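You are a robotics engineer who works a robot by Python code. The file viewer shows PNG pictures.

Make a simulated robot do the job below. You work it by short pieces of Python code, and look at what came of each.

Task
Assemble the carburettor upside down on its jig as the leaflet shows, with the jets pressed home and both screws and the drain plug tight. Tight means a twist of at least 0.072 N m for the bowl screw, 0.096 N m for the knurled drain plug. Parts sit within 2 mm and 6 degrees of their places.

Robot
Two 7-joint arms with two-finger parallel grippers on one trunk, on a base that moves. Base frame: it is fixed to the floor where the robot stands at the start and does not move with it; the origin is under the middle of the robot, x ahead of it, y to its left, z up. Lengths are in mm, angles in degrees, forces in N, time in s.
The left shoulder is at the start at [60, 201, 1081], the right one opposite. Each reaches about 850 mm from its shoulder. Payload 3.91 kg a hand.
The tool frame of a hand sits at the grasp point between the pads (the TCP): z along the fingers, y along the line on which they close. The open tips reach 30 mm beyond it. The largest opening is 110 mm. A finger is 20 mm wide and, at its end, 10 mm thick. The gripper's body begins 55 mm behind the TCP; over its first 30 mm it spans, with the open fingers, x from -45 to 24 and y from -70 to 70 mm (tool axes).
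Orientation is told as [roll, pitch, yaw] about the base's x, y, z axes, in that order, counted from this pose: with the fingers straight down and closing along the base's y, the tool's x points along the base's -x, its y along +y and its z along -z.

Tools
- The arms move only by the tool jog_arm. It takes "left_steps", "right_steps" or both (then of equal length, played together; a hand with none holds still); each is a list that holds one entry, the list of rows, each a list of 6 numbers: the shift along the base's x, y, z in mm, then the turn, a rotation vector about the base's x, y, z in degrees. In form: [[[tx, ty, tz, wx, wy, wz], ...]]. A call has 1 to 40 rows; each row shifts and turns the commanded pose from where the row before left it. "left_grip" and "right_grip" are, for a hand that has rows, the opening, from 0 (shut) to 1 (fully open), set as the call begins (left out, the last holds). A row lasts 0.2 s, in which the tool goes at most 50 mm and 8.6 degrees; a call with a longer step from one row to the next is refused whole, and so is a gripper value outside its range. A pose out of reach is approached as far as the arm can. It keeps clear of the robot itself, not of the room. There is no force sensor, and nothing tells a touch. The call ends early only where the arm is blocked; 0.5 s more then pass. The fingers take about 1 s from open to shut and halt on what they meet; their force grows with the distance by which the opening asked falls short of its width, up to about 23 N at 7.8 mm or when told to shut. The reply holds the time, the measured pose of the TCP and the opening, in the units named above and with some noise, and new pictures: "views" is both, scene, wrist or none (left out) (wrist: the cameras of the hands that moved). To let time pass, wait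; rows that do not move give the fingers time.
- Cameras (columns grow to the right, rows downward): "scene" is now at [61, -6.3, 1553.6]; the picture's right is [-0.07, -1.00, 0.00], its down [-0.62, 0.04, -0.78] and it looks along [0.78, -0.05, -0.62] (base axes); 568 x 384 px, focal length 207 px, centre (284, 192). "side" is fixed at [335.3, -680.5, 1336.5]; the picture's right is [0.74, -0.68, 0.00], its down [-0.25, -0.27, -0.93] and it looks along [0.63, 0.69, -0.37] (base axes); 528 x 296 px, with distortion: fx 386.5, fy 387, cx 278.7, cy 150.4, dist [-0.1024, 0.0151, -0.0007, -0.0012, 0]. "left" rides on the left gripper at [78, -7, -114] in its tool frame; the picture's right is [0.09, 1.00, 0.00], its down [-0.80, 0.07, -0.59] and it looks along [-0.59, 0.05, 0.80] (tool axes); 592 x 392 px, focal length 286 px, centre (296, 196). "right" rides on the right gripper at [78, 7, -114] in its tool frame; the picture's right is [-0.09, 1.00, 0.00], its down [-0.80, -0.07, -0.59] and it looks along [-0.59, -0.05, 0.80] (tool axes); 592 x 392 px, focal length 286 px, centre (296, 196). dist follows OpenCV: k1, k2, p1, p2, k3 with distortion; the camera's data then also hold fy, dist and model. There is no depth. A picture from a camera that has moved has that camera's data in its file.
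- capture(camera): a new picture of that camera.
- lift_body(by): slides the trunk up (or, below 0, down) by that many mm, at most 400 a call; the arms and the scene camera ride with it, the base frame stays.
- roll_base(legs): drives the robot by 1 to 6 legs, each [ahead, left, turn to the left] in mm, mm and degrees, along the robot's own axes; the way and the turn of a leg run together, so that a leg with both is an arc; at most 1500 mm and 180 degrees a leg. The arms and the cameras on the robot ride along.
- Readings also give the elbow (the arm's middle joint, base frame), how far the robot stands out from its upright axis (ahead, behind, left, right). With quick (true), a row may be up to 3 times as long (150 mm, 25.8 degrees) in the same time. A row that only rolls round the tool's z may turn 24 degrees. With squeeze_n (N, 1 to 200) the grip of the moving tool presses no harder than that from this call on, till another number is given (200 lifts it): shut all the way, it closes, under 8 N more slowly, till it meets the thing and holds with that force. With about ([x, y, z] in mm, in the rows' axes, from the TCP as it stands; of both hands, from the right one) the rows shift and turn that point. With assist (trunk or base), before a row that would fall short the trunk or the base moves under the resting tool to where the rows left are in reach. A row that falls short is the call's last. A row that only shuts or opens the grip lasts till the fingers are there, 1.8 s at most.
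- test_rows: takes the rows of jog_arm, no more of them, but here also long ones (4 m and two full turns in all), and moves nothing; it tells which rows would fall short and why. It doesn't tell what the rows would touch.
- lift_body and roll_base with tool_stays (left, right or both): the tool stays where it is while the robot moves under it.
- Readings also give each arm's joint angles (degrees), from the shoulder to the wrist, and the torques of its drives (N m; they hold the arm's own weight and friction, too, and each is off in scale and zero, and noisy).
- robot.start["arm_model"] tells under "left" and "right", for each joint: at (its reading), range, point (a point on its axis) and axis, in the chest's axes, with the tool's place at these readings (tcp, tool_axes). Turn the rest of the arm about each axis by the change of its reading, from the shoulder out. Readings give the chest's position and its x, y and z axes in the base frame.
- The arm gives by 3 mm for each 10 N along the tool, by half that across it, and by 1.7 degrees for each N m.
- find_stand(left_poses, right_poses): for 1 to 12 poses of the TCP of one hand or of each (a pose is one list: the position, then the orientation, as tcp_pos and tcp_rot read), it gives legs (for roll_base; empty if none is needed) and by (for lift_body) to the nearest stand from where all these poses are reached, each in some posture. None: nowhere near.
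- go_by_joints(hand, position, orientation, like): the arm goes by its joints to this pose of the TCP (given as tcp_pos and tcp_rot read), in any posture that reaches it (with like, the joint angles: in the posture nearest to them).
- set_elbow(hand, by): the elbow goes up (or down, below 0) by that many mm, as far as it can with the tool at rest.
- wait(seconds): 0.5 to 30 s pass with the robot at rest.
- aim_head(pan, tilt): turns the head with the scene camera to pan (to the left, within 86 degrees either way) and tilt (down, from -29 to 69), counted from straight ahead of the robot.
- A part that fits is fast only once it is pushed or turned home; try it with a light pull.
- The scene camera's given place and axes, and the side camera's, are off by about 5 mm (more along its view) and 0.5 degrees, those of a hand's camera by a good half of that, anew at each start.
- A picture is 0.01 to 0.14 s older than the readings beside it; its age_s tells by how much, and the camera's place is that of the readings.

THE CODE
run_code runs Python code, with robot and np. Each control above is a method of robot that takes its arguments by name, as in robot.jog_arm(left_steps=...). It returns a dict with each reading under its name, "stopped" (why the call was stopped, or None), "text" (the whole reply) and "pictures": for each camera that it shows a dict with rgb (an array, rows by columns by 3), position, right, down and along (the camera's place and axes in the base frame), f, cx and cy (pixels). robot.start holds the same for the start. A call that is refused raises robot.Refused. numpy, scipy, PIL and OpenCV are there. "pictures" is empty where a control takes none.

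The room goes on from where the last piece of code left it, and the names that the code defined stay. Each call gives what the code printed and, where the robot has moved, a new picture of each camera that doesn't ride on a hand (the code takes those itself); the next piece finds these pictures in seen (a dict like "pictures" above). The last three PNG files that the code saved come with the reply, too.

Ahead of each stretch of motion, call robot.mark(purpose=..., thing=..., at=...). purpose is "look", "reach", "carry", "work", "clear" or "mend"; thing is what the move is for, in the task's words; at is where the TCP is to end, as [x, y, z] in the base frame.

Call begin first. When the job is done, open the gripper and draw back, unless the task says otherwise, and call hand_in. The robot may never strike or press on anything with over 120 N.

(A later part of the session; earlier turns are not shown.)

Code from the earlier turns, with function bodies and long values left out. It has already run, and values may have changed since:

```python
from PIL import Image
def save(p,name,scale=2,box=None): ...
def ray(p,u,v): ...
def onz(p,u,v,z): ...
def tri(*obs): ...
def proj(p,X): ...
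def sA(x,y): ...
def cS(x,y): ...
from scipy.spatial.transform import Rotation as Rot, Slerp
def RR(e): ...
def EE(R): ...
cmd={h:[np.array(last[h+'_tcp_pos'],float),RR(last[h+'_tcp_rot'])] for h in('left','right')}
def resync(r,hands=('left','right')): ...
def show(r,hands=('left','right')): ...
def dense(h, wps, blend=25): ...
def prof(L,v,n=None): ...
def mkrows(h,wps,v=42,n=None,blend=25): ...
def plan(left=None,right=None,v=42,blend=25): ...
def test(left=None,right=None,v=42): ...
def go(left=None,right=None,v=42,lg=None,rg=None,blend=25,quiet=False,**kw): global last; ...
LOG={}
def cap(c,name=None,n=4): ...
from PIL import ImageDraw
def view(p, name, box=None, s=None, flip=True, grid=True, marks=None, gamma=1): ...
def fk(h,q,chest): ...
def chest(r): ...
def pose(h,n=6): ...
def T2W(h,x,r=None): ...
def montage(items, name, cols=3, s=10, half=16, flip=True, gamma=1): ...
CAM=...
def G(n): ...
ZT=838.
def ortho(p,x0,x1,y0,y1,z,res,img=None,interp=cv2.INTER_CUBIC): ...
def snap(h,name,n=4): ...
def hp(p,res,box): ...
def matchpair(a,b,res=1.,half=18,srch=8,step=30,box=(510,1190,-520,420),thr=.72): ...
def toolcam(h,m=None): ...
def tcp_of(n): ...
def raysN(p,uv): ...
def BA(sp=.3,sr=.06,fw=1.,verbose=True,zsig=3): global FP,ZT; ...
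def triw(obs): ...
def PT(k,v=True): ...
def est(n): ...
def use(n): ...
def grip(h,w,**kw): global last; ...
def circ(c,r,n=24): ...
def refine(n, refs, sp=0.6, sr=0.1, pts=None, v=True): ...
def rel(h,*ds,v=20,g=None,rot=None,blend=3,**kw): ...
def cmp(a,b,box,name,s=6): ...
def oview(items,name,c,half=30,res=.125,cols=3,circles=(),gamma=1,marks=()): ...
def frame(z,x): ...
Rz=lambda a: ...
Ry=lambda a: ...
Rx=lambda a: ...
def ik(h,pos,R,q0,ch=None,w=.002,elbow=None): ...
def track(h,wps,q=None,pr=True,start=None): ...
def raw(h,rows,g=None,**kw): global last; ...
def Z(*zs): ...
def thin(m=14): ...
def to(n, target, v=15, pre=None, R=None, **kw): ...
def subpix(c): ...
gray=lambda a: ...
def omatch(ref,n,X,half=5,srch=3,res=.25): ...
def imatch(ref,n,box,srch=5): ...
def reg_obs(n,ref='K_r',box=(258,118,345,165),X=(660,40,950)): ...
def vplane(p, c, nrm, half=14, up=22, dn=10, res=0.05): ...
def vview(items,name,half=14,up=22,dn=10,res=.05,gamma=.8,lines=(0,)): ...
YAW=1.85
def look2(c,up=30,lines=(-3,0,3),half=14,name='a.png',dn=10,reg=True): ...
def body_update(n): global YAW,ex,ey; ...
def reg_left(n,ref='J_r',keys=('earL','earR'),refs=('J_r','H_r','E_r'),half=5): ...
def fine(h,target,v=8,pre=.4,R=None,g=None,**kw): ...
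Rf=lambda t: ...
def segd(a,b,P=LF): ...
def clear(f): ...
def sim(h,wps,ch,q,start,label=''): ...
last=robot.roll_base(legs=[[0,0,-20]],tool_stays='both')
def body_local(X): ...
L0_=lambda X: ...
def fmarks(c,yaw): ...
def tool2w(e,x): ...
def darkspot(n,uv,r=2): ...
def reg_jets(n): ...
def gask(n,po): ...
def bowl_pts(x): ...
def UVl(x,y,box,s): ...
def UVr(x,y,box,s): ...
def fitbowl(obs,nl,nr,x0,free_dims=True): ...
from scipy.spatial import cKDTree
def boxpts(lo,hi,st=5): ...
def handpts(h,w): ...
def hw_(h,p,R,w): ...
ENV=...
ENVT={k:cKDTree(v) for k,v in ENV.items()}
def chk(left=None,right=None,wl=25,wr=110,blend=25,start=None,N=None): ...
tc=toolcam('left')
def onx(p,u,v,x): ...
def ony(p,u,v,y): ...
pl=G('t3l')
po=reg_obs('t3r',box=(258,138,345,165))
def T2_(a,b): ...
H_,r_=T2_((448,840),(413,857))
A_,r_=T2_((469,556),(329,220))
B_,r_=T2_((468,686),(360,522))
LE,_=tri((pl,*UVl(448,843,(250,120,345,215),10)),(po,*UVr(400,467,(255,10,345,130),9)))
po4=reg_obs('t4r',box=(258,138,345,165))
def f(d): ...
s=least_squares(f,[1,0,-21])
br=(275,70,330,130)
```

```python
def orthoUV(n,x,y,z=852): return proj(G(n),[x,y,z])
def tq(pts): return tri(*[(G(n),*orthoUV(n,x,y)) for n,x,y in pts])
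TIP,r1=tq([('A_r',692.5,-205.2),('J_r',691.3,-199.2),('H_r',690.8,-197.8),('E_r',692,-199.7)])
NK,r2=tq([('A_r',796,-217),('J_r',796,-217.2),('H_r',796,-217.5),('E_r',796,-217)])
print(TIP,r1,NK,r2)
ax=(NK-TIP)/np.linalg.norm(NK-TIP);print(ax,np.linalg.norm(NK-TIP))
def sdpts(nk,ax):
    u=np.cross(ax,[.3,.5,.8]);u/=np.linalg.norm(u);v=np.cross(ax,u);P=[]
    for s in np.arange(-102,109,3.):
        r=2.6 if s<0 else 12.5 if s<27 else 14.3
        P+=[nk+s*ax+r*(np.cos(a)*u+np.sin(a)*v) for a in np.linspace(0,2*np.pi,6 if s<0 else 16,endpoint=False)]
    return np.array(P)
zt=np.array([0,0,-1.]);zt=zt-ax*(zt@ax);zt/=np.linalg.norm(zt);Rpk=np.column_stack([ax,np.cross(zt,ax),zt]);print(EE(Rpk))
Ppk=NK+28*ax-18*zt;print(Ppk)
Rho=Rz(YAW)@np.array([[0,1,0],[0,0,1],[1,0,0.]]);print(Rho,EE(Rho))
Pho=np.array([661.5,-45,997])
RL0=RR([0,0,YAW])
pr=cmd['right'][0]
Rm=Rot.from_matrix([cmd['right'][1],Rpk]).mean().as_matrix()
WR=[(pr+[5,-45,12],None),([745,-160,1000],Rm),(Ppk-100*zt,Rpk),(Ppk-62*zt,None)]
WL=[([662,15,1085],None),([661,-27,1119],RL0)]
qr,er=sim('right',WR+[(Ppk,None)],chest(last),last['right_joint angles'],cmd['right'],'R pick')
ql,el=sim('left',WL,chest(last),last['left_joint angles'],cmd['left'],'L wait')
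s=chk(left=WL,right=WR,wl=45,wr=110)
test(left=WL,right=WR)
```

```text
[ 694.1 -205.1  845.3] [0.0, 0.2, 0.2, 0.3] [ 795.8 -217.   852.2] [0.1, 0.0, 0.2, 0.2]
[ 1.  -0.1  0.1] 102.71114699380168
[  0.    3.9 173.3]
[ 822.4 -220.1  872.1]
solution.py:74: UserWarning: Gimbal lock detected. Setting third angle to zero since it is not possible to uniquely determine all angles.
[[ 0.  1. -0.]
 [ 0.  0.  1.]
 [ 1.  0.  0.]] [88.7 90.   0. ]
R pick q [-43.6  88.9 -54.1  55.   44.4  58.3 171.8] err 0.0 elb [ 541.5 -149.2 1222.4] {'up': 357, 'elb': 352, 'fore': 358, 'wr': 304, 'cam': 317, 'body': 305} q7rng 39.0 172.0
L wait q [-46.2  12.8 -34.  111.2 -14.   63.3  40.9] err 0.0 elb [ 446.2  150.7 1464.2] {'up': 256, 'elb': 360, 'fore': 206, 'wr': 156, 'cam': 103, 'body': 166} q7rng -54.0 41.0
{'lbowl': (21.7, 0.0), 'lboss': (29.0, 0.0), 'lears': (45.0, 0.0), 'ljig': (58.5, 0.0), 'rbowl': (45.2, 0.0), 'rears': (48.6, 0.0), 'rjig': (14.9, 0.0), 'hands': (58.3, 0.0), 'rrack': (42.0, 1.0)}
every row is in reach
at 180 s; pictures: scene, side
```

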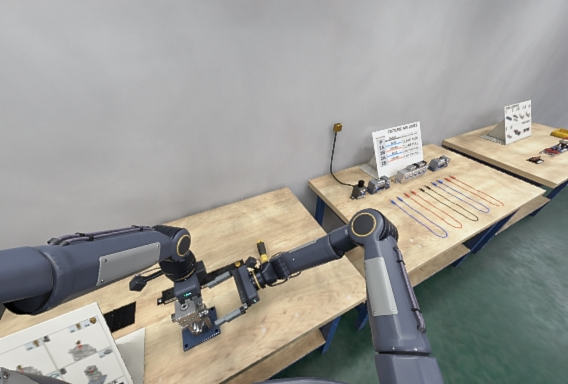

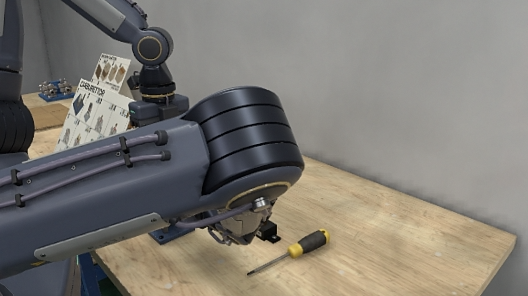

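```python
for dy in(0,8,16):
    Rk=Rz(dy)@Rpk;Rm=Rot.from_matrix([cmd['right'][1],Rk]).mean().as_matrix()
    W_=[(pr+[5,-45,12],None),([745,-160,1000],Rm),(Ppk-100*zt,Rk),(Ppk,None)]
    print(dy);r=test(right=W_)
print({k:v for k,v in r.items() if k not in('pictures',)})
def swingpath(R_a,R_b,roll,n):
    # orientation steps from R_a to R_b: shortest swing of the tool z plus a roll about it (roll picks the branch)
    za,zb=R_a[:,2],R_b[:,2];k=np.cross(za,zb);an=np.arctan2(np.linalg.norm(k),za@zb);k=k/np.linalg.norm(k)
    S=Rot.from_rotvec(k*an).as_matrix();D=(S@R_a).T@R_b;r=np.degrees(np.arctan2(D[1,0],D[0,0]));r+=360*round((roll-r)/360)
    return lambda us,ur:Rot.from_rotvec(k*an*us).as_matrix()@R_a@Rz(r*ur),r
fR,rr=swingpath(cmd['right'][1],Rpk,-263,0);print(rr)
W_=[(pr+[5,-45,15],None),([700,-130,1010],fR(.3,.2)),([750,-180,1020],fR(.7,.5)),([790,-210,1000],fR(.95,.8)),(Ppk-90*zt,Rpk),(Ppk-62*zt,None)]
sim('right',W_+[(Ppk,None)],chest(last),last['right_joint angles'],cmd['right'],'R long')
chk(left=WL,right=W_,wl=45,wr=110);print(len(mkrows('right',W_,42)[0]))
```

```text
0
every row is in reach
8
every row is in reach
16
every row is in reach
{'stopped': None, 'text': 'every row is in reach', 'every row is in reach': ''}
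-265.59785014118955
R long q [  -9.4   80.7   28.2   55.   -56.    62.3 -144.4] err 0.0 elb [ 557.3 -350.8 1205.9] {'up': 535, 'elb': 530, 'fore': 406, 'wr': 304, 'cam': 317, 'body': 305} q7rng -144.0 41.0
{'lbowl': (21.7, 0.0), 'lboss': (29.0, 0.0), 'lears': (45.0, 0.0), 'ljig': (58.5, 0.0), 'rbowl': (45.2, 0.0), 'rears': (48.6, 0.0), 'rjig': (14.9, 0.0), 'hands': (58.3, 0.0), 'rrack': (42.0, 1.0)}
40
at 180 s; pictures: scene, side
```

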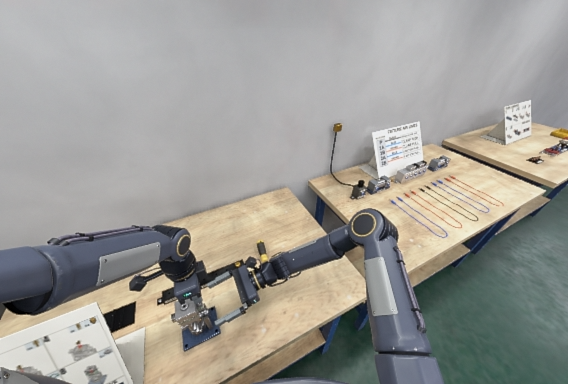

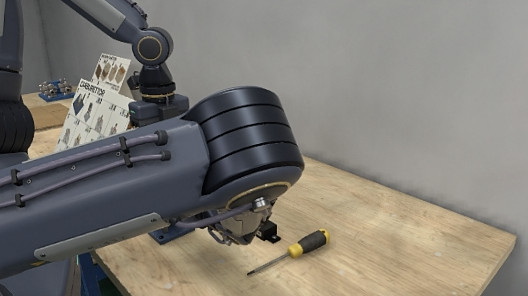

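```python
for dy in(-5,-10,-16,-25):
    Rk=Rz(dy)@Rpk;Rm=Rot.from_matrix([cmd['right'][1],Rk]).mean().as_matrix()
    W_=[(pr+[5,-45,12],None),([745,-160,1000],Rm),(Ppk-100*zt,Rk),(Ppk,None)]
    print(dy);r=test(right=W_)
```

```text
-5
every row is in reach
-10
right hand would fall short: row 22 (row 22: joint 7 at its end (1 is at the shoulder); short by 17.0 mm and 0.0 degrees; another posture of the arm reaches the last pose; with assist the robot looks for a place from which the rows are in reach)
-16
right hand would fall short: row 19, 22 (row 19: joint 7 at its end (1 is at the shoulder); short by 13.0 mm and 4.0 degrees; another posture of the arm reaches the last pose; with assist the robot looks for a place from which the rows are in reach)
-25
right hand would fall short: row 19, 20 (row 19: joint 7 at its end (1 is at the shoulder); short by 9.0 mm and 6.0 degrees; another posture of the arm reaches the last pose; with assist the robot looks for a place from which the rows are in reach)
at 180 s; pictures: scene, side
```

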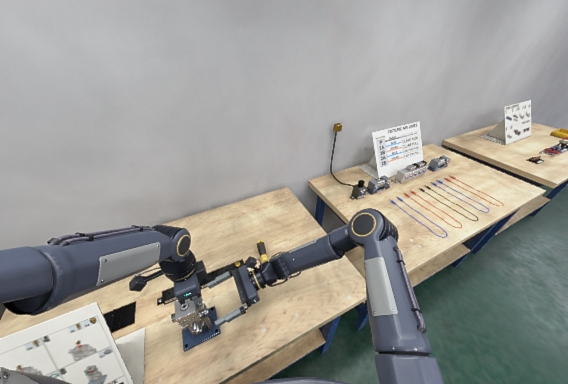

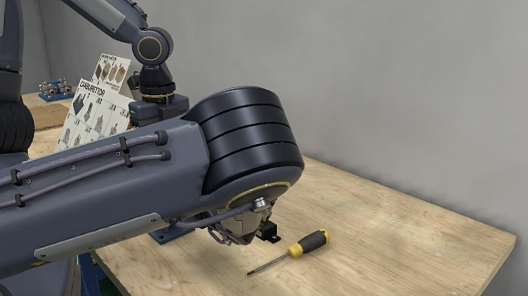

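```python
robot.mark(purpose="reach",thing="screwdriver",at=[float(x) for x in Ppk])
Rk=Rz(1)@Rpk;Rm=Rot.from_matrix([cmd['right'][1],Rk]).mean().as_matrix()
WR=[(pr+[5,-45,12],None),([745,-160,1000],Rm),(Ppk-100*zt,Rk),(Ppk-55*zt,None)]
go(right=WR,v=34,rg=50,blend=35)
snap('right','u1r');snap('left','u1l')
view(G('u1r'),'a.png',s=2,marks=[TIP,NK,NK+28*ax,NK+108*ax])
```

```text
right [ 819.1 -219.6  927.1] [  0.2   3.7 174.5] w 49.8 q [-45.5  81.  -51.3  58.3  37.4  60.8 172.6] elb [529.7, -155.1, 1268.0]
t 185.3 stopped None chest [253.9, -58.7, 1135.4] base [244.9, -59.9, -20.3]
 err [0.4 0.1 0.1]
at 185 s; pictures: scene, side, a.png
```

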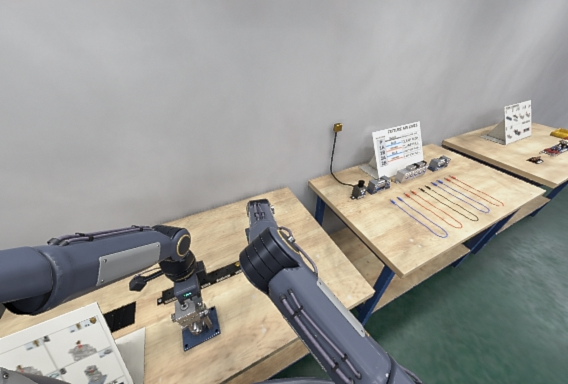

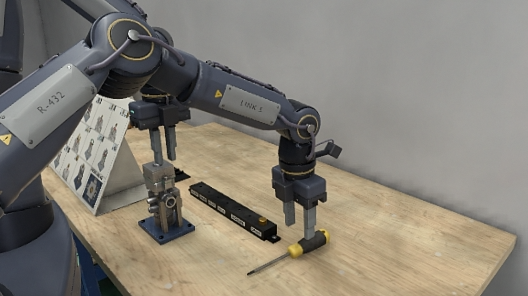

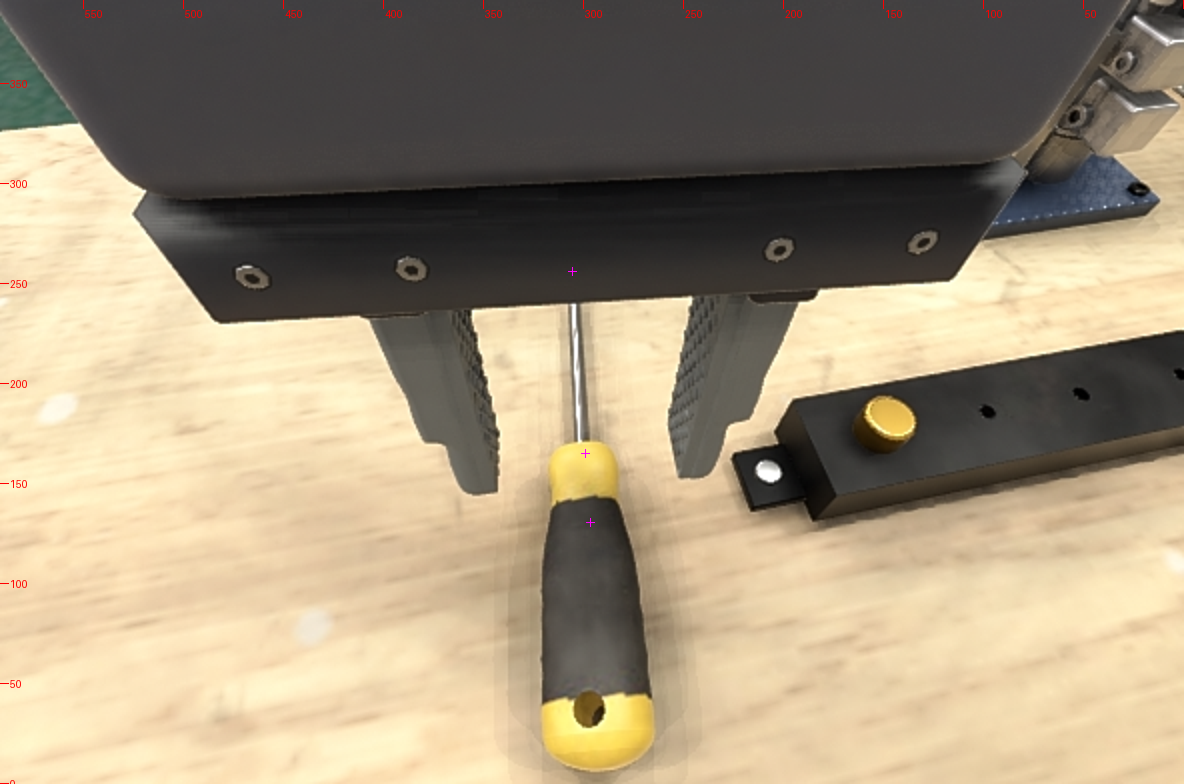

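```python
e=refine('u1r',['A_r','J_r','E_r'])
p=G('u1r');u_=np.cross([0,0,1.],ax);u_/=np.linalg.norm(u_)
ss=np.arange(120,-60,-.2);ws=np.arange(25,-25,-.2)
X=NK+ss[:,None,None]*ax+ws[None,:,None]*u_
im=warp(p,X);I=Image.fromarray(im);d=ImageDraw.Draw(I)
for t in range(-50,120,10): y=(120-t)/.2;d.line([0,y,6,y],fill='red');d.text((8,y-5),str(t),fill='red')
for t in range(-20,25,10): x=(25-t)/.2;d.line([x,0,x,6],fill='red');d.text((x,8),str(t),fill='red')
I.save('a.png')
g=im.astype(float)
for s_ in(-40,-20,5,10,15,20,25,30,35,40,50,60,70,80,90,100):
    row=g[int((120-s_)/.2)];m=((row[:,2]<120)|(row.sum(1)<430))&(abs(ws)<17.5)
    if m.any(): print(s_,round(ws[m].max(),1),round(ws[m].min(),1),'w',round(ws[m].max()-ws[m].min(),1),'c',round((ws[m].max()+ws[m].min())/2,1))
test(right=[(Ppk,None)])
```

```text
u1r 18 pts rms 0.67 e [0.64, 0.41, 0.19, -0.02, -0.02, 0.04] tcp [818.06, -220.2, 926.6] [0.16, 3.68, 174.59]
-40 2.8 -3.2 w 6.0 c -0.2
-20 2.6 -3.2 w 5.8 c -0.3
5 12.2 -13.6 w 25.8 c -0.7
10 13.4 -13.8 w 27.2 c -0.2
15 12.2 -14.4 w 26.6 c -1.1
20 15.0 -16.4 w 31.4 c -0.7
25 17.4 -17.4 w 34.8 c 0.0
30 17.4 -17.4 w 34.8 c 0.0
35 17.4 -17.4 w 34.8 c 0.0
40 17.4 -16.6 w 34.0 c 0.4
50 17.4 -17.2 w 34.6 c 0.1
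60 17.4 -17.4 w 34.8 c 0.0
70 17.4 -17.4 w 34.8 c 0.0
80 15.2 -17.4 w 32.6 c -1.1
90 15.6 -17.2 w 32.8 c -0.8
100 10.6 -12.2 w 22.8 c -0.8
every row is in reach
at 185 s; pictures: scene, side, a.png
```

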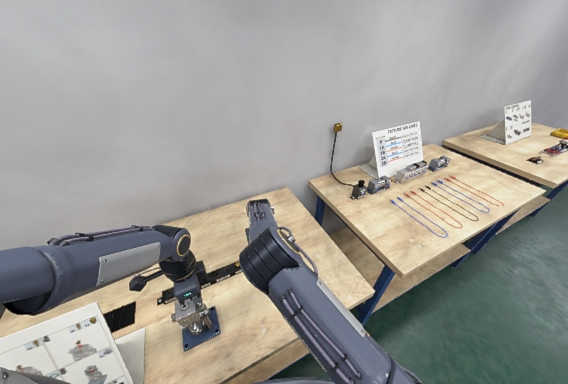

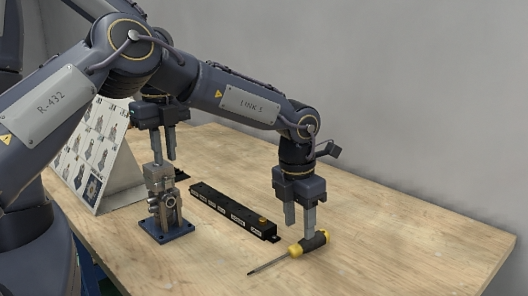

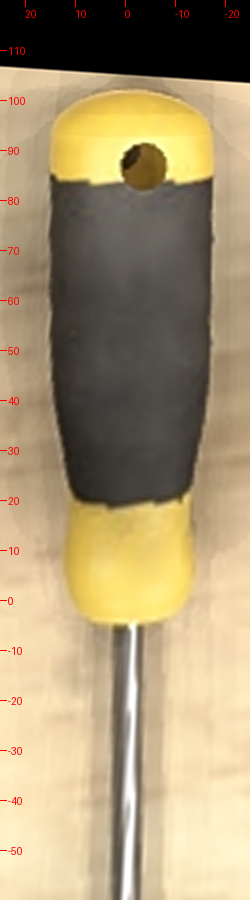

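```python
NK=NK+[0,-.4,0]
Ppk=NK+48*ax-17*zt+[0,-.3,0];print(Ppk)
d=Ppk-e[0]
W_=[(cmd['right'][0]+[d[0]-2,d[1],-22],None),(cmd['right'][0]+d+[0,0,.5],None)]
r=test(right=W_)
if r['text']=='every row is in reach':
    go(right=W_,v=14,blend=8)
    snap('right','u2r');e=refine('u2r',['A_r','J_r','u1r'])
    view(G('u2r'),'a.png',box=(190,0,400,250),s=4,marks=[NK,NK+48*ax,NK+102*ax])
    print(e[1].T@(NK+48*ax-e[0]))
```

```text
[ 842.3 -223.1  872.5]
every row is in reach
right [ 842.2 -223.1  873.8] [  0.2   3.7 174.5] w 49.8 q [-40.8  91.  -55.5  47.7  44.1  61.8 172.9] elb [553.5, -161.5, 1208.1]
t 187.1 stopped None chest [254.6, -58.4, 1137.4] base [244.9, -59.9, -20.3]
 err [-0.7 -0.5  0.5]
u2r 13 pts rms 1.05 e [0.22, 0.35, 0.51, 0.06, 0.01, -0.03] tcp [842.07, -223.36, 872.04] [0.06, 3.67, 174.52]
[ 0.2 -0.5 16.6]
at 187 s; pictures: scene, side, a.png
```

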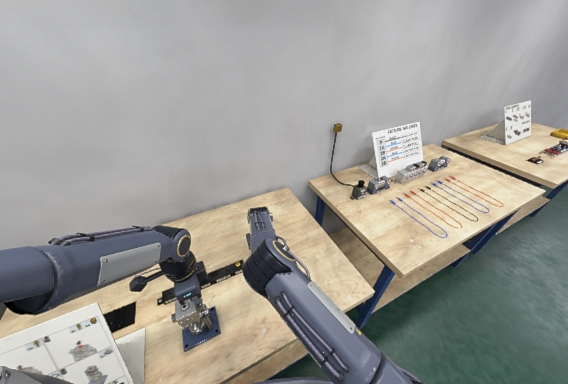

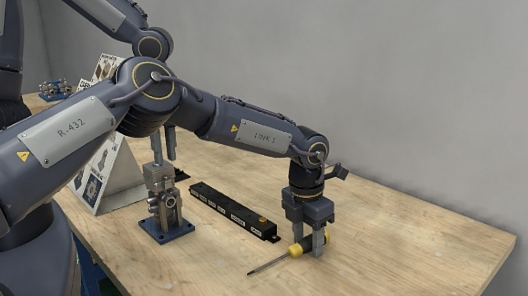

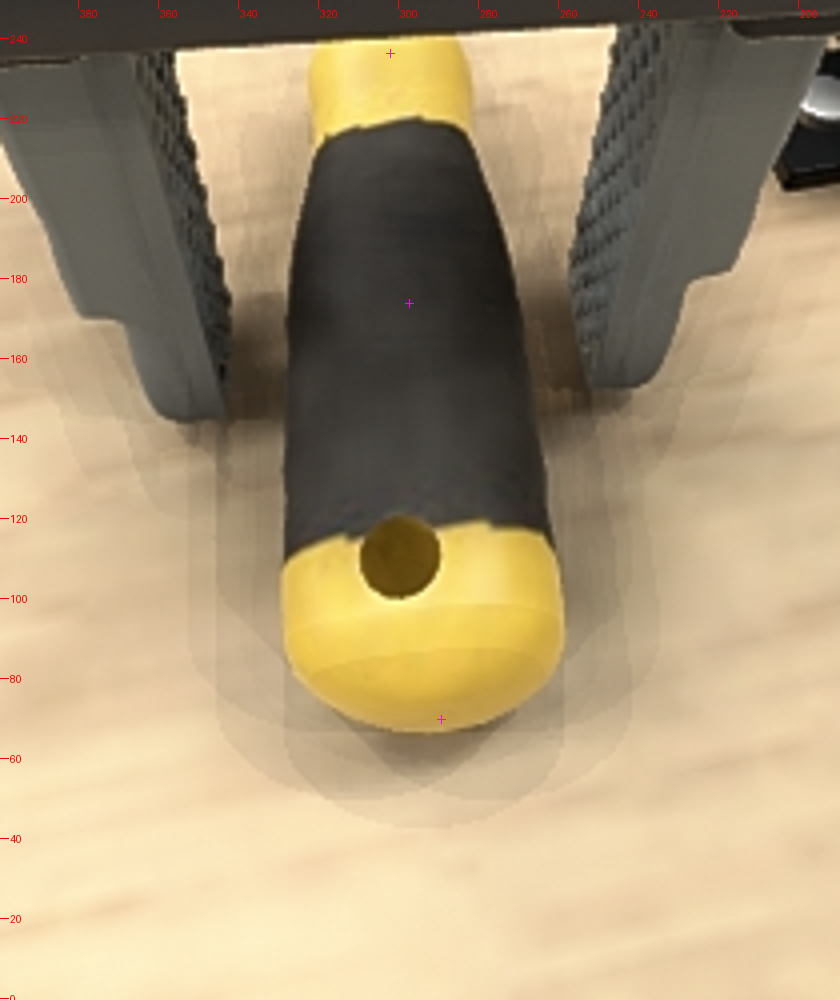

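```python
SD0=dict(NK=NK.copy(),ax=ax.copy(),Ppk=cmd['right'][0].copy(),Rk=cmd['right'][1].copy())
grip('right',0,squeeze_n=200)
snap('right','u3r')
robot.mark(purpose="carry",thing="screwdriver",at=[661.5,-45,1017])
rel('right',[-8,0,60],v=20)
snap('right','u4r');cap('side','u4d');CAM['u4d']='side'
view(G('u3r'),'a.png',box=(220,40,380,250),s=4);view(G('u4r'),'b.png',box=(220,40,380,250),s=4)
view(LOG['u4d'],'c.png',box=(220,150,360,290),s=7,flip=False)
```

```text
right [ 841.9 -223.1  874.3] [  0.4   4.  174.6] w 32.7 q [-41.1  90.9 -55.5  48.3  44.1  61.3 172.9] elb [550.2, -158.9, 1210.7]
t 188.2 stopped None chest [254.6, -58.4, 1137.4] base [244.9, -59.9, -20.3]
right [ 834.  -224.1  933.7] [  0.3   3.7 174.5] w 32.7 q [-44.7  84.2 -57.3  52.6  43.   65.6 171.7] elb [534.1, -154.8, 1246.1]
t 189.5 stopped None chest [253.0, -59.9, 1135.9] base [244.9, -59.9, -20.3]
 err [-0.9 -1.5  0.4]
at 190 s; pictures: scene, side, a.png, b.png, c.png
```

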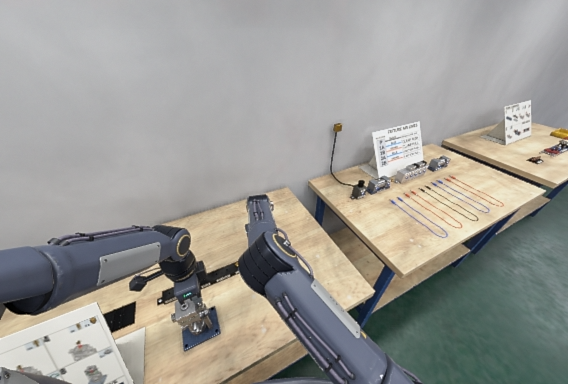

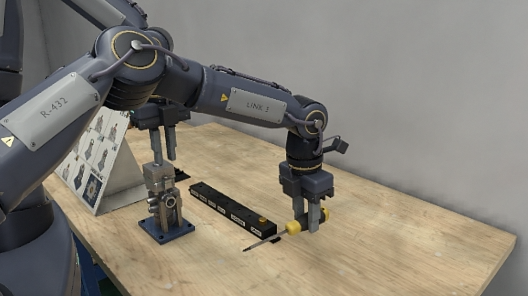

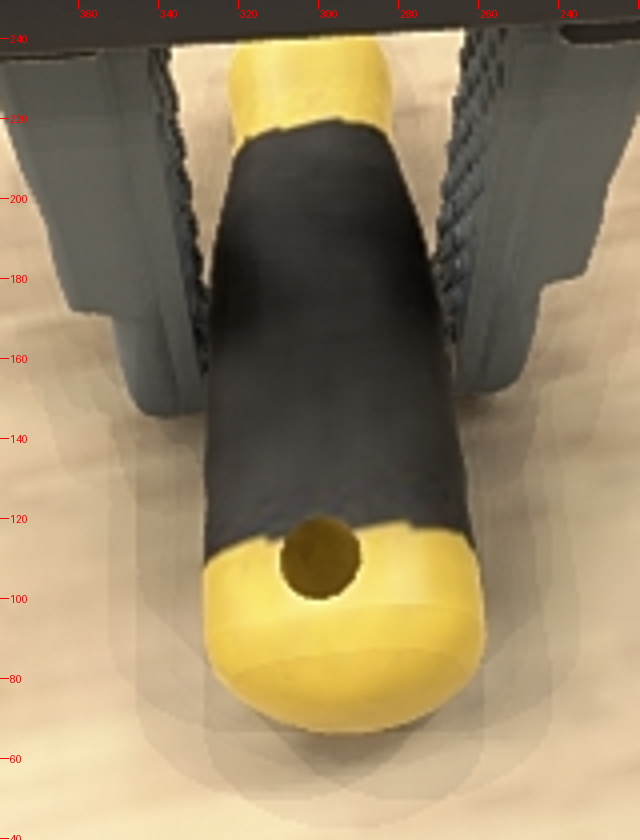

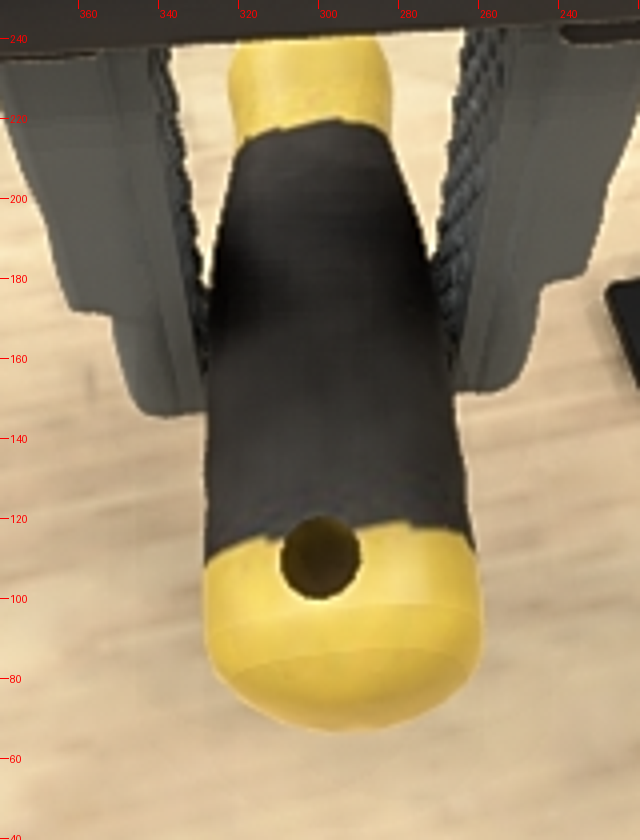

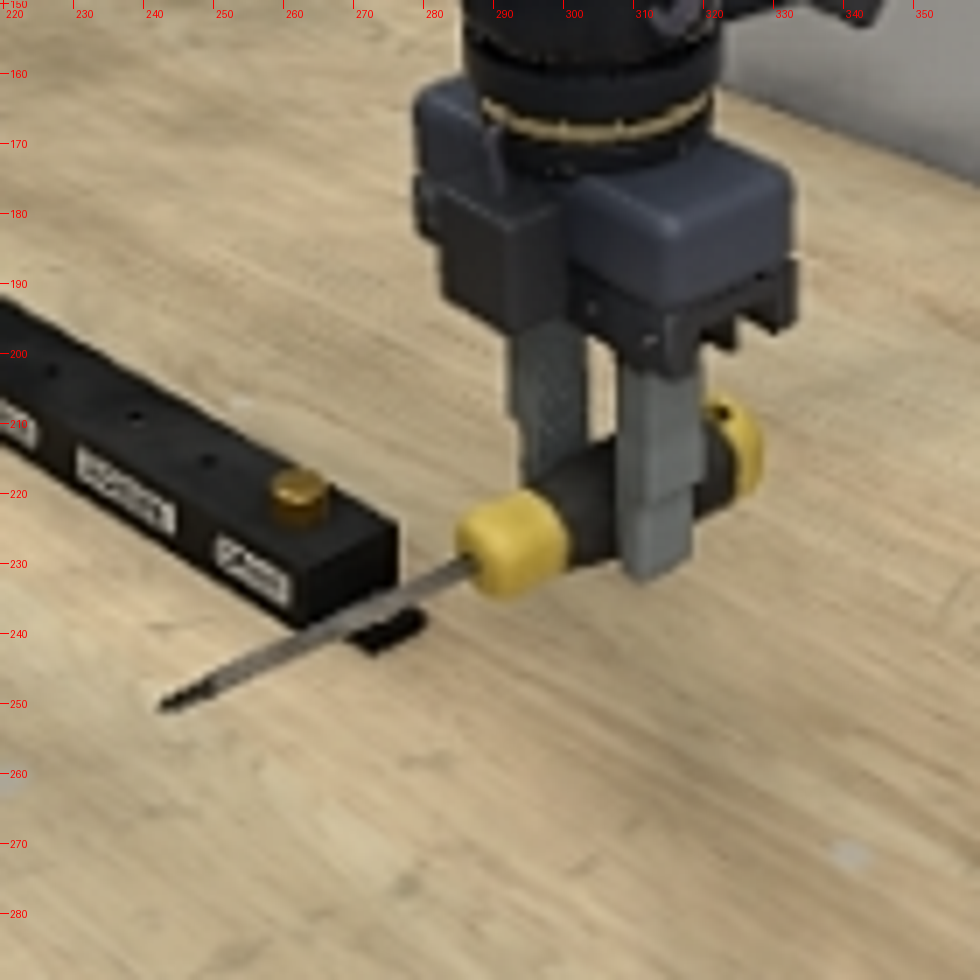

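```python
SDR=sdpts(np.array([-48,0,16.6]),np.array([1.,0,0]));SDR[:,1:]=(SDR[:,1:]-[0,16.6])*1.15+[0,16.6]
ENV['plate']=boxpts([600,-5,840],[720,125,852],5);ENVT['plate']=cKDTree(ENV['plate'])
def chk_obj(h,wps,pts,blend=25,other=None):
    L,pos,rot=dense(h,wps,blend);m={}
    T=dict(ENVT)
    if other is not None: T['other']=cKDTree(other)
    for t in np.linspace(0,L,int(L/10)+2):
        P=pos(t)+pts@rot(t).T
        for k,tr in T.items():
            v=tr.query(P,distance_upper_bound=60)[0].min()
            if v<m.get(k,(60,))[0]: m[k]=(round(float(v),1),round(float(t/L),2))
        v=P[:,2].min()-ZT
        if v<m.get('bench',(60,))[0]: m['bench']=(round(float(v),1),round(float(t/L),2))
    print('obj',m)
Pho=np.array([661.5,-45,1017.])
R1=cmd['right'][1];sl=Slerp([0,1],Rot.from_matrix([R1,Rho]))
WR=[([800,-210,985],sl(.15).as_matrix()),([700,-120,1025],sl(.8).as_matrix()),(Pho+[3,-25,0],Rho),(Pho,None)]
WL=[([662,15,1095],None),(Pho+[-.4,16.6,98],RL0)]
sim('right',WR,chest(last),last['right_joint angles'],cmd['right'],'R')
chk_obj('right',WR,SDR,other=hw_('left',*cmd['left'],18))
chk(left=WL,right=WR,wl=48,wr=33)
def both(WLs,WRs,v=38,lag=('left',.4),blend=25,run=True,lg=None,rg=None,**kw):
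    global last
    W={'left':WLs,'right':WRs};lh=lag[0];oh='right' if lh=='left' else 'left'
    ro,eo=mkrows(oh,W[oh],v,blend=blend);nl=len(mkrows(lh,W[lh],v,blend=blend)[0]);k=int(round(len(ro)*lag[1]));n=max(len(ro),k+nl)
    rl,el=mkrows(lh,W[lh],v,n-k,blend);rl=[[0.]*6]*k+rl;ro=ro+[[0.]*6]*(n-len(ro))
    a={lh+'_steps':[rl],oh+'_steps':[ro]}
    if not run: r=robot.test_rows(**a);print(n,r['text']);return r
    if lg is not None:a['left_grip']=lg/110
    if rg is not None:a['right_grip']=rg/110
    r=robot.jog_arm(**a,**kw);last=r;cmd[lh]=el;cmd[oh]=eo
    if r['stopped']: print('STOPPED',r['text']);resync(r,['left','right'])
    show(r,['left','right'])
    for h in W: print(' err',np.array(r[h+'_tcp_pos'])-cmd[h][0])
    return r
both(WL,WR,v=34,lag=('left',.3),run=False)
```

```text
R q [-16.5  67.8  -0.5  93.8  78.2  74.8  26.4] err 0.0 elb [ 533.9 -334.8 1286.5] {'up': 369, 'elb': 364, 'fore': 369, 'wr': 316, 'cam': 344, 'body': 320} q7rng 26.0 172.0
obj {'bench': (26.7, 0.99), 'other': (21.9, 1.0), 'jig': (20.6, 1.0), 'plate': (25.4, 1.0), 'ears': (32.9, 1.0), 'bowl': (46.9, 1.0)}
{'lbowl': (21.7, 0.0), 'lboss': (29.6, 0.0), 'lears': (45.5, 0.0), 'ljig': (58.5, 0.0), 'hands': (51.6, 0.85), 'rears': (45.4, 1.0), 'rjig': (49.0, 1.0), 'rbowl': (50.3, 1.0)}
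25 every row is in reach
at 190 s; pictures: scene, side
```

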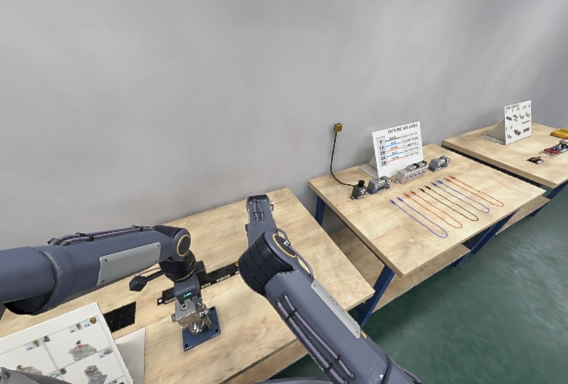

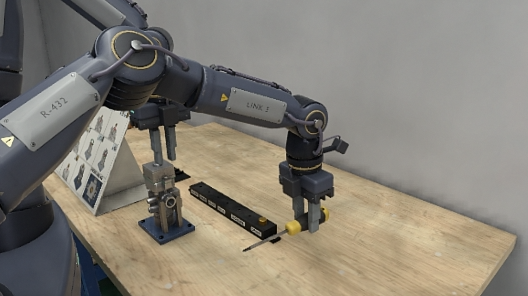

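```python
WL=[([662,17,1118],Rz(20)@cmd['left'][1]),(Pho+[-.4,16.6,101],RL0)]
robot.mark(purpose="carry",thing="screwdriver",at=[float(x) for x in Pho])
both(WL,WR,v=34,lag=('left',.25),lg=46)
snap('left','w1l');snap('right','w1r')
view(G('w1l'),'a.png',s=2);view(G('w1r'),'b.png',s=2,flip=False)
```

```text
left [ 658.8  -29.8 1117.3] [0.  0.  1.4] w 45.8 q [-43.8  12.2 -30.6 111.8 -15.   63.2  42.5] elb [449.3, 155.3, 1462.4]
right [ 661.9  -45.8 1019.3] [125.9  89.9  37.1] w 32.7 q [-15.8  67.6   0.5  94.   77.6  74.1  26.5] elb [533.4, -339.0, 1288.1]
t 194.5 stopped None chest [252.7, -60.3, 1136.2] base [244.9, -59.9, -20.3]
 err [-2.3 -1.4 -0.7]
 err [ 0.4 -0.8  2.3]
at 195 s; pictures: scene, side, a.png, b.png
```

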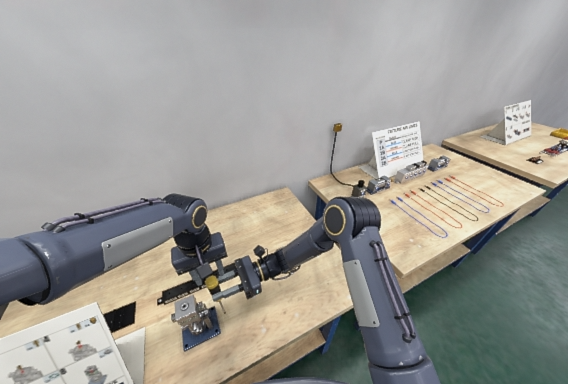

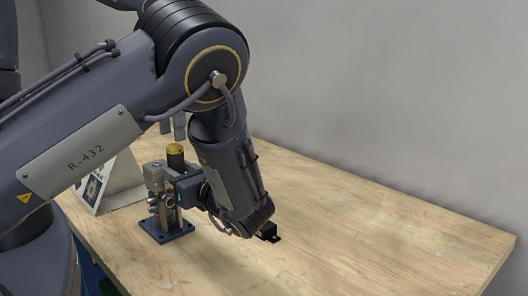

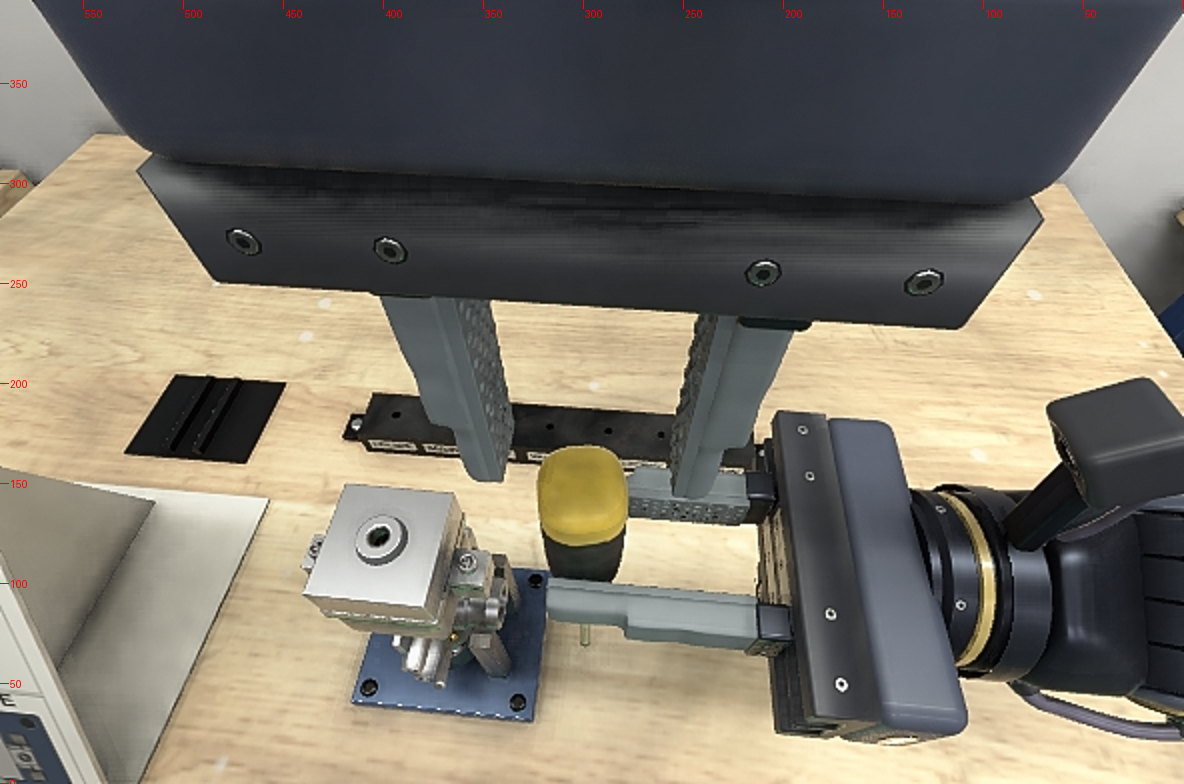

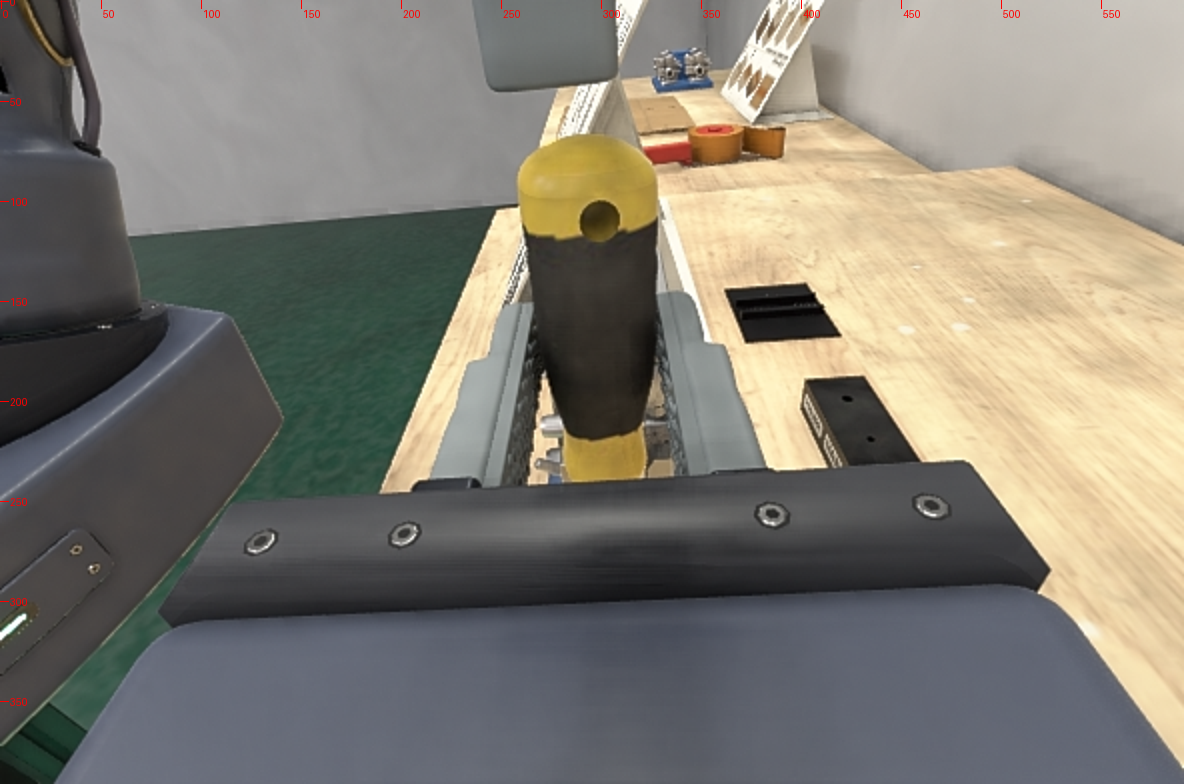

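```python
tr_=toolcam('right')
view(G('w1l'),'a.png',box=(260,55,340,185),s=8);view(G('w1r'),'b.png',box=(225,0,345,250),s=4,flip=False)
def edges(n,v,u0,u1,thr=None):
    # strongest edges in a row between u0 and u1 (left one in the first half, right one in the second)
    a=LOG[n]['rgb'][v-1:v+2].astype(float).mean(0);g=np.linalg.norm(a[2:]-a[:-2],axis=1);g=np.r_[0,g,0];out=[]
    for lo,hi in(u0,u1):
        i=lo+g[lo:hi+1].argmax();out.append(i+.5*(g[i-1]-g[i+1])/(g[i-1]-2*g[i]+g[i+1]))
    return out
for v,a,b,z in((25,(236,246),(304,312),-16),(10,(234,244),(304,312),-16),(95,(255,263),(324,332),16.6),(112,(256,264),(324,332),16.6),(140,(260,268),(324,331),16.6),(228,(279,286),(318,325),16.6)):
    u=edges('w1r',v,a,b);A=[onz(tr_,x,v,z) for x in u];print(v,np.round(u,2),np.round((A[0]+A[1])/2,2).tolist(),round(A[1][1]-A[0][1],1))
for v,a,b in((146,(274,281),(319,326)),(135,(274,281),(319,326)),(112,(278,284),(315,322)),(76,(294,298),(300,304))):
    u=edges('w1l',v,a,b);A=[onx(tc,x,v,-2.5) for x in u];print(v,np.round(u,2),np.round((A[0]+A[1])/2,2).tolist(),round(A[1][1]-A[0][1],1))
er=est('w1r');el=est('w1l');print(er[0],el[0]);Rrel=el[1].T@er[1];print(np.round(Rrel,4).tolist(),el[1].T@(er[0]+er[1]@[0,0,16.6]-el[0]))
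```

```text
25 [239.7 308.3] [74.53, -1.24, -16.0] 21.0
10 [237.1 307.6] [78.42, -1.23, -16.0] 21.1
95 [258.4 328.3] [43.06, 1.36, 16.6] 32.3
112 [260.4 328.3] [35.01, 1.08, 16.6] 32.5
140 [262.3 327.9] [20.44, 0.12, 16.6] 33.4
228 [280.9 323.2] [-40.46, -0.92, 16.6] 26.8
146 [277.7 322.9] [-2.5, 2.94, 54.47] 30.0
135 [277.6 322.2] [-2.5, 2.86, 71.57] 31.8
112 [280.8 318.1] [-2.5, 3.02, 116.93] 31.4
76 [296.  301.7] [-2.5, 3.25, 233.65] 6.6
[ 661.   -45.5 1018.1] [ 659.9  -30.  1116.5]
[[0.0012, -1.0, -0.0006], [-0.0001, -0.0006, 1.0], [-1.0, -0.0012, -0.0001]] [-0.7  1.  98.3]
at 195 s; pictures: a.png, b.png
```

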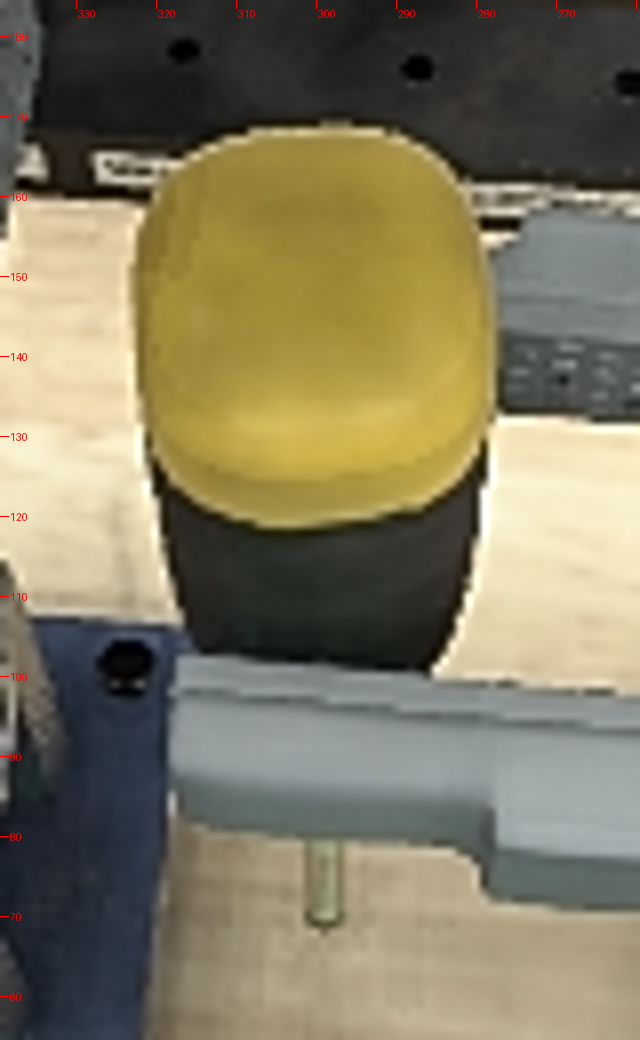

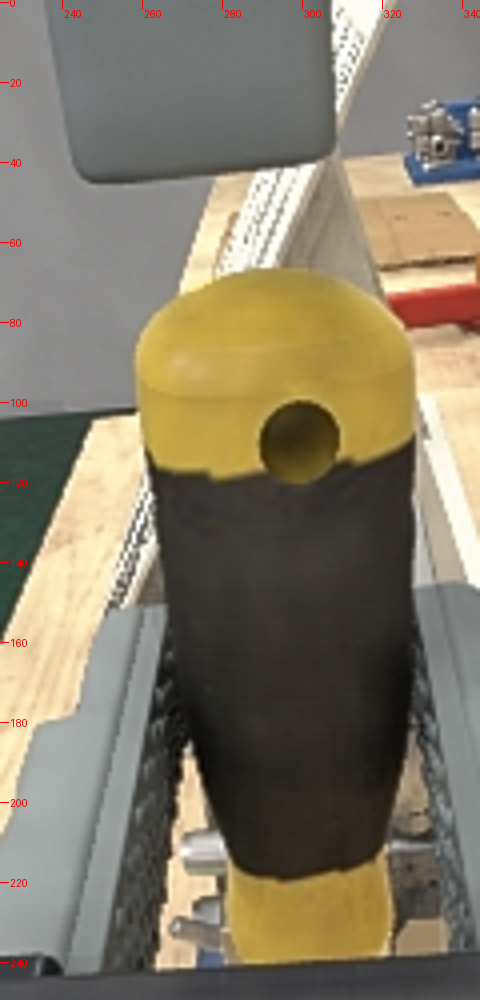

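```python
robot.mark(purpose="reach",thing="screwdriver",at=[662,-27,1046])
rel('left',[1.4,2.8,-18],[-.6,0,-54],v=14,rot=[0,1.5,0])
snap('left','w2l');snap('right','w2r')
view(G('w2l'),'a.png',box=(230,70,360,240),s=6);view(G('w2r'),'b.png',box=(200,0,380,250),s=4,flip=False)
```

```text
left [ 661.   -23.8 1046.9] [0.3 1.4 1.4] w 45.8 q [-39.3  20.7 -32.9 117.5 -11.   49.5  37.1] elb [478.4, 110.6, 1458.2]
t 196.3 stopped None chest [252.5, -59.3, 1136.0] base [244.9, -59.9, -20.3]
 err [-0.9  1.8  0.9]
at 196 s; pictures: scene, side, a.png, b.png
```

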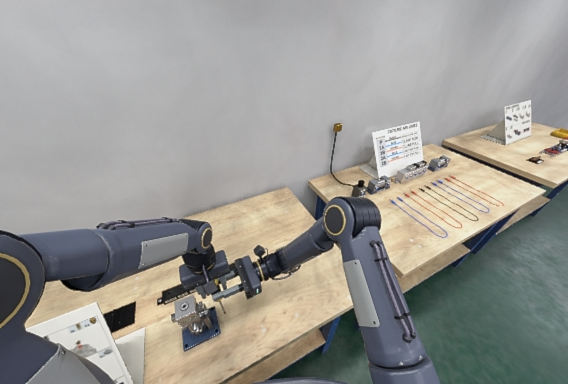

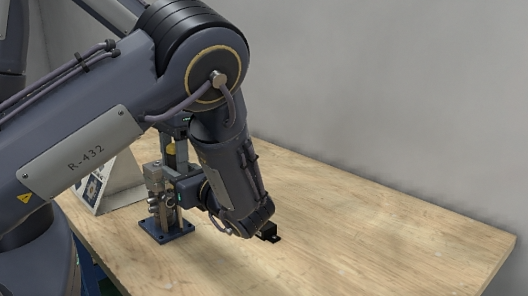

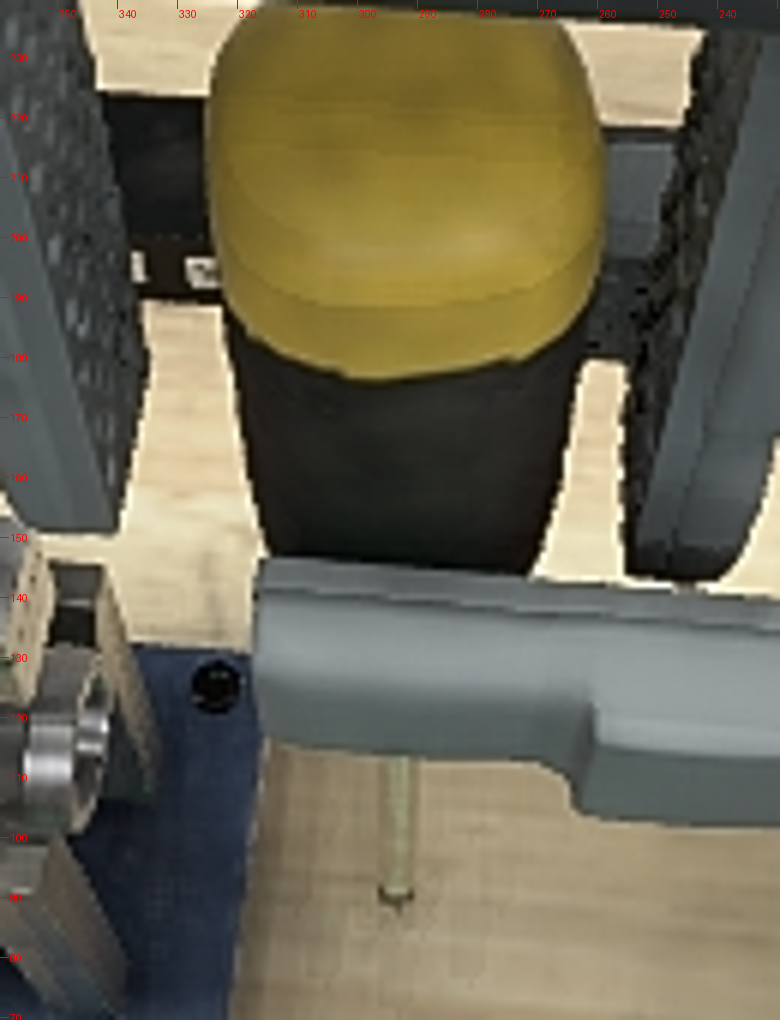

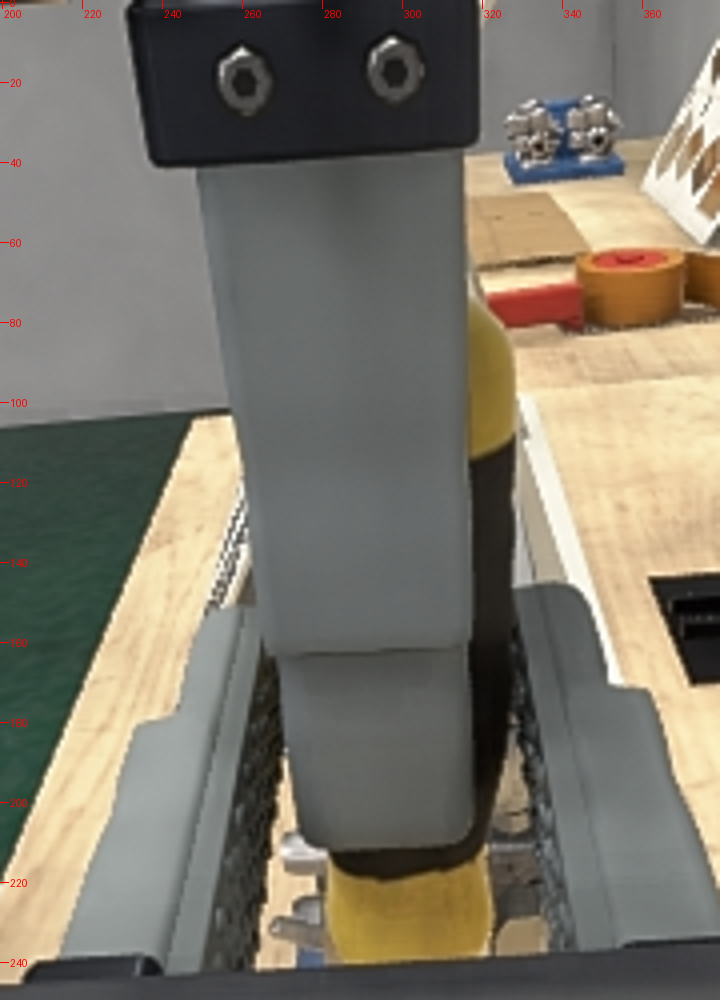

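```python
for v,a,b,z in((45,(245,254),(311,319),-19),(60,(247,255),(311,319),-19),(110,(254,262),(312,320),-19),(185,(268,275),(314,321),-12),(200,(270,277),(314,321),-12)):
    u=edges('w2r',v,a,b);A=[onz(tr_,x,v,z) for x in u];c=(A[0]+A[1])/2;print(v,np.round(u,2),np.round(c,2).tolist(),round(A[1][1]-A[0][1],1),'axis y',round(.2+.0273*c[0],2))
for v,a,b in((215,(255,262),(322,329)),(205,(255,262),(321,328)),(170,(260,267),(316,323)),(155,(263,270),(314,321)),(105,(287,292),(294,299)),(95,(287,293),(294,299))):
    u=edges('w2l',v,a,b);A=[onx(tc,x,v,0) for x in u];print(v,np.round(u,2),np.round((A[0]+A[1])/2,2).tolist(),round(A[1][1]-A[0][1],1))
print(onz(tc,293.4,91.5,172))
```

```text
45 [248.7 315.7] [69.28, 0.81, -19.0] 20.7 axis y 2.09
60 [250.8 316.1] [65.0, 0.72, -19.0] 20.7 axis y 1.97
110 [258.8 316.4] [48.78, 0.33, -19.0] 20.2 axis y 1.53
185 [270.4 317.7] [12.15, -0.84, -12.0] 21.1 axis y 0.53
200 [272.9 317.9] [3.72, -1.0, -12.0] 20.8 axis y 0.3
215 [259.1 325.3] [0.0, -1.83, -19.08] 29.6
205 [259.7 324.8] [0.0, -1.88, -11.89] 30.5
170 [264.1 319.9] [0.0, -2.34, 19.31] 31.0
155 [267.1 317. ] [0.0, -2.51, 36.61] 30.1
105 [289.9 294.1] [0.0, -3.74, 125.13] 3.6
95 [290.2 294.1] [0.0, -3.93, 152.44] 3.7
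[ -2.5  -2.7 172. ]
at 196 s; pictures: none, as the robot has not moved
```

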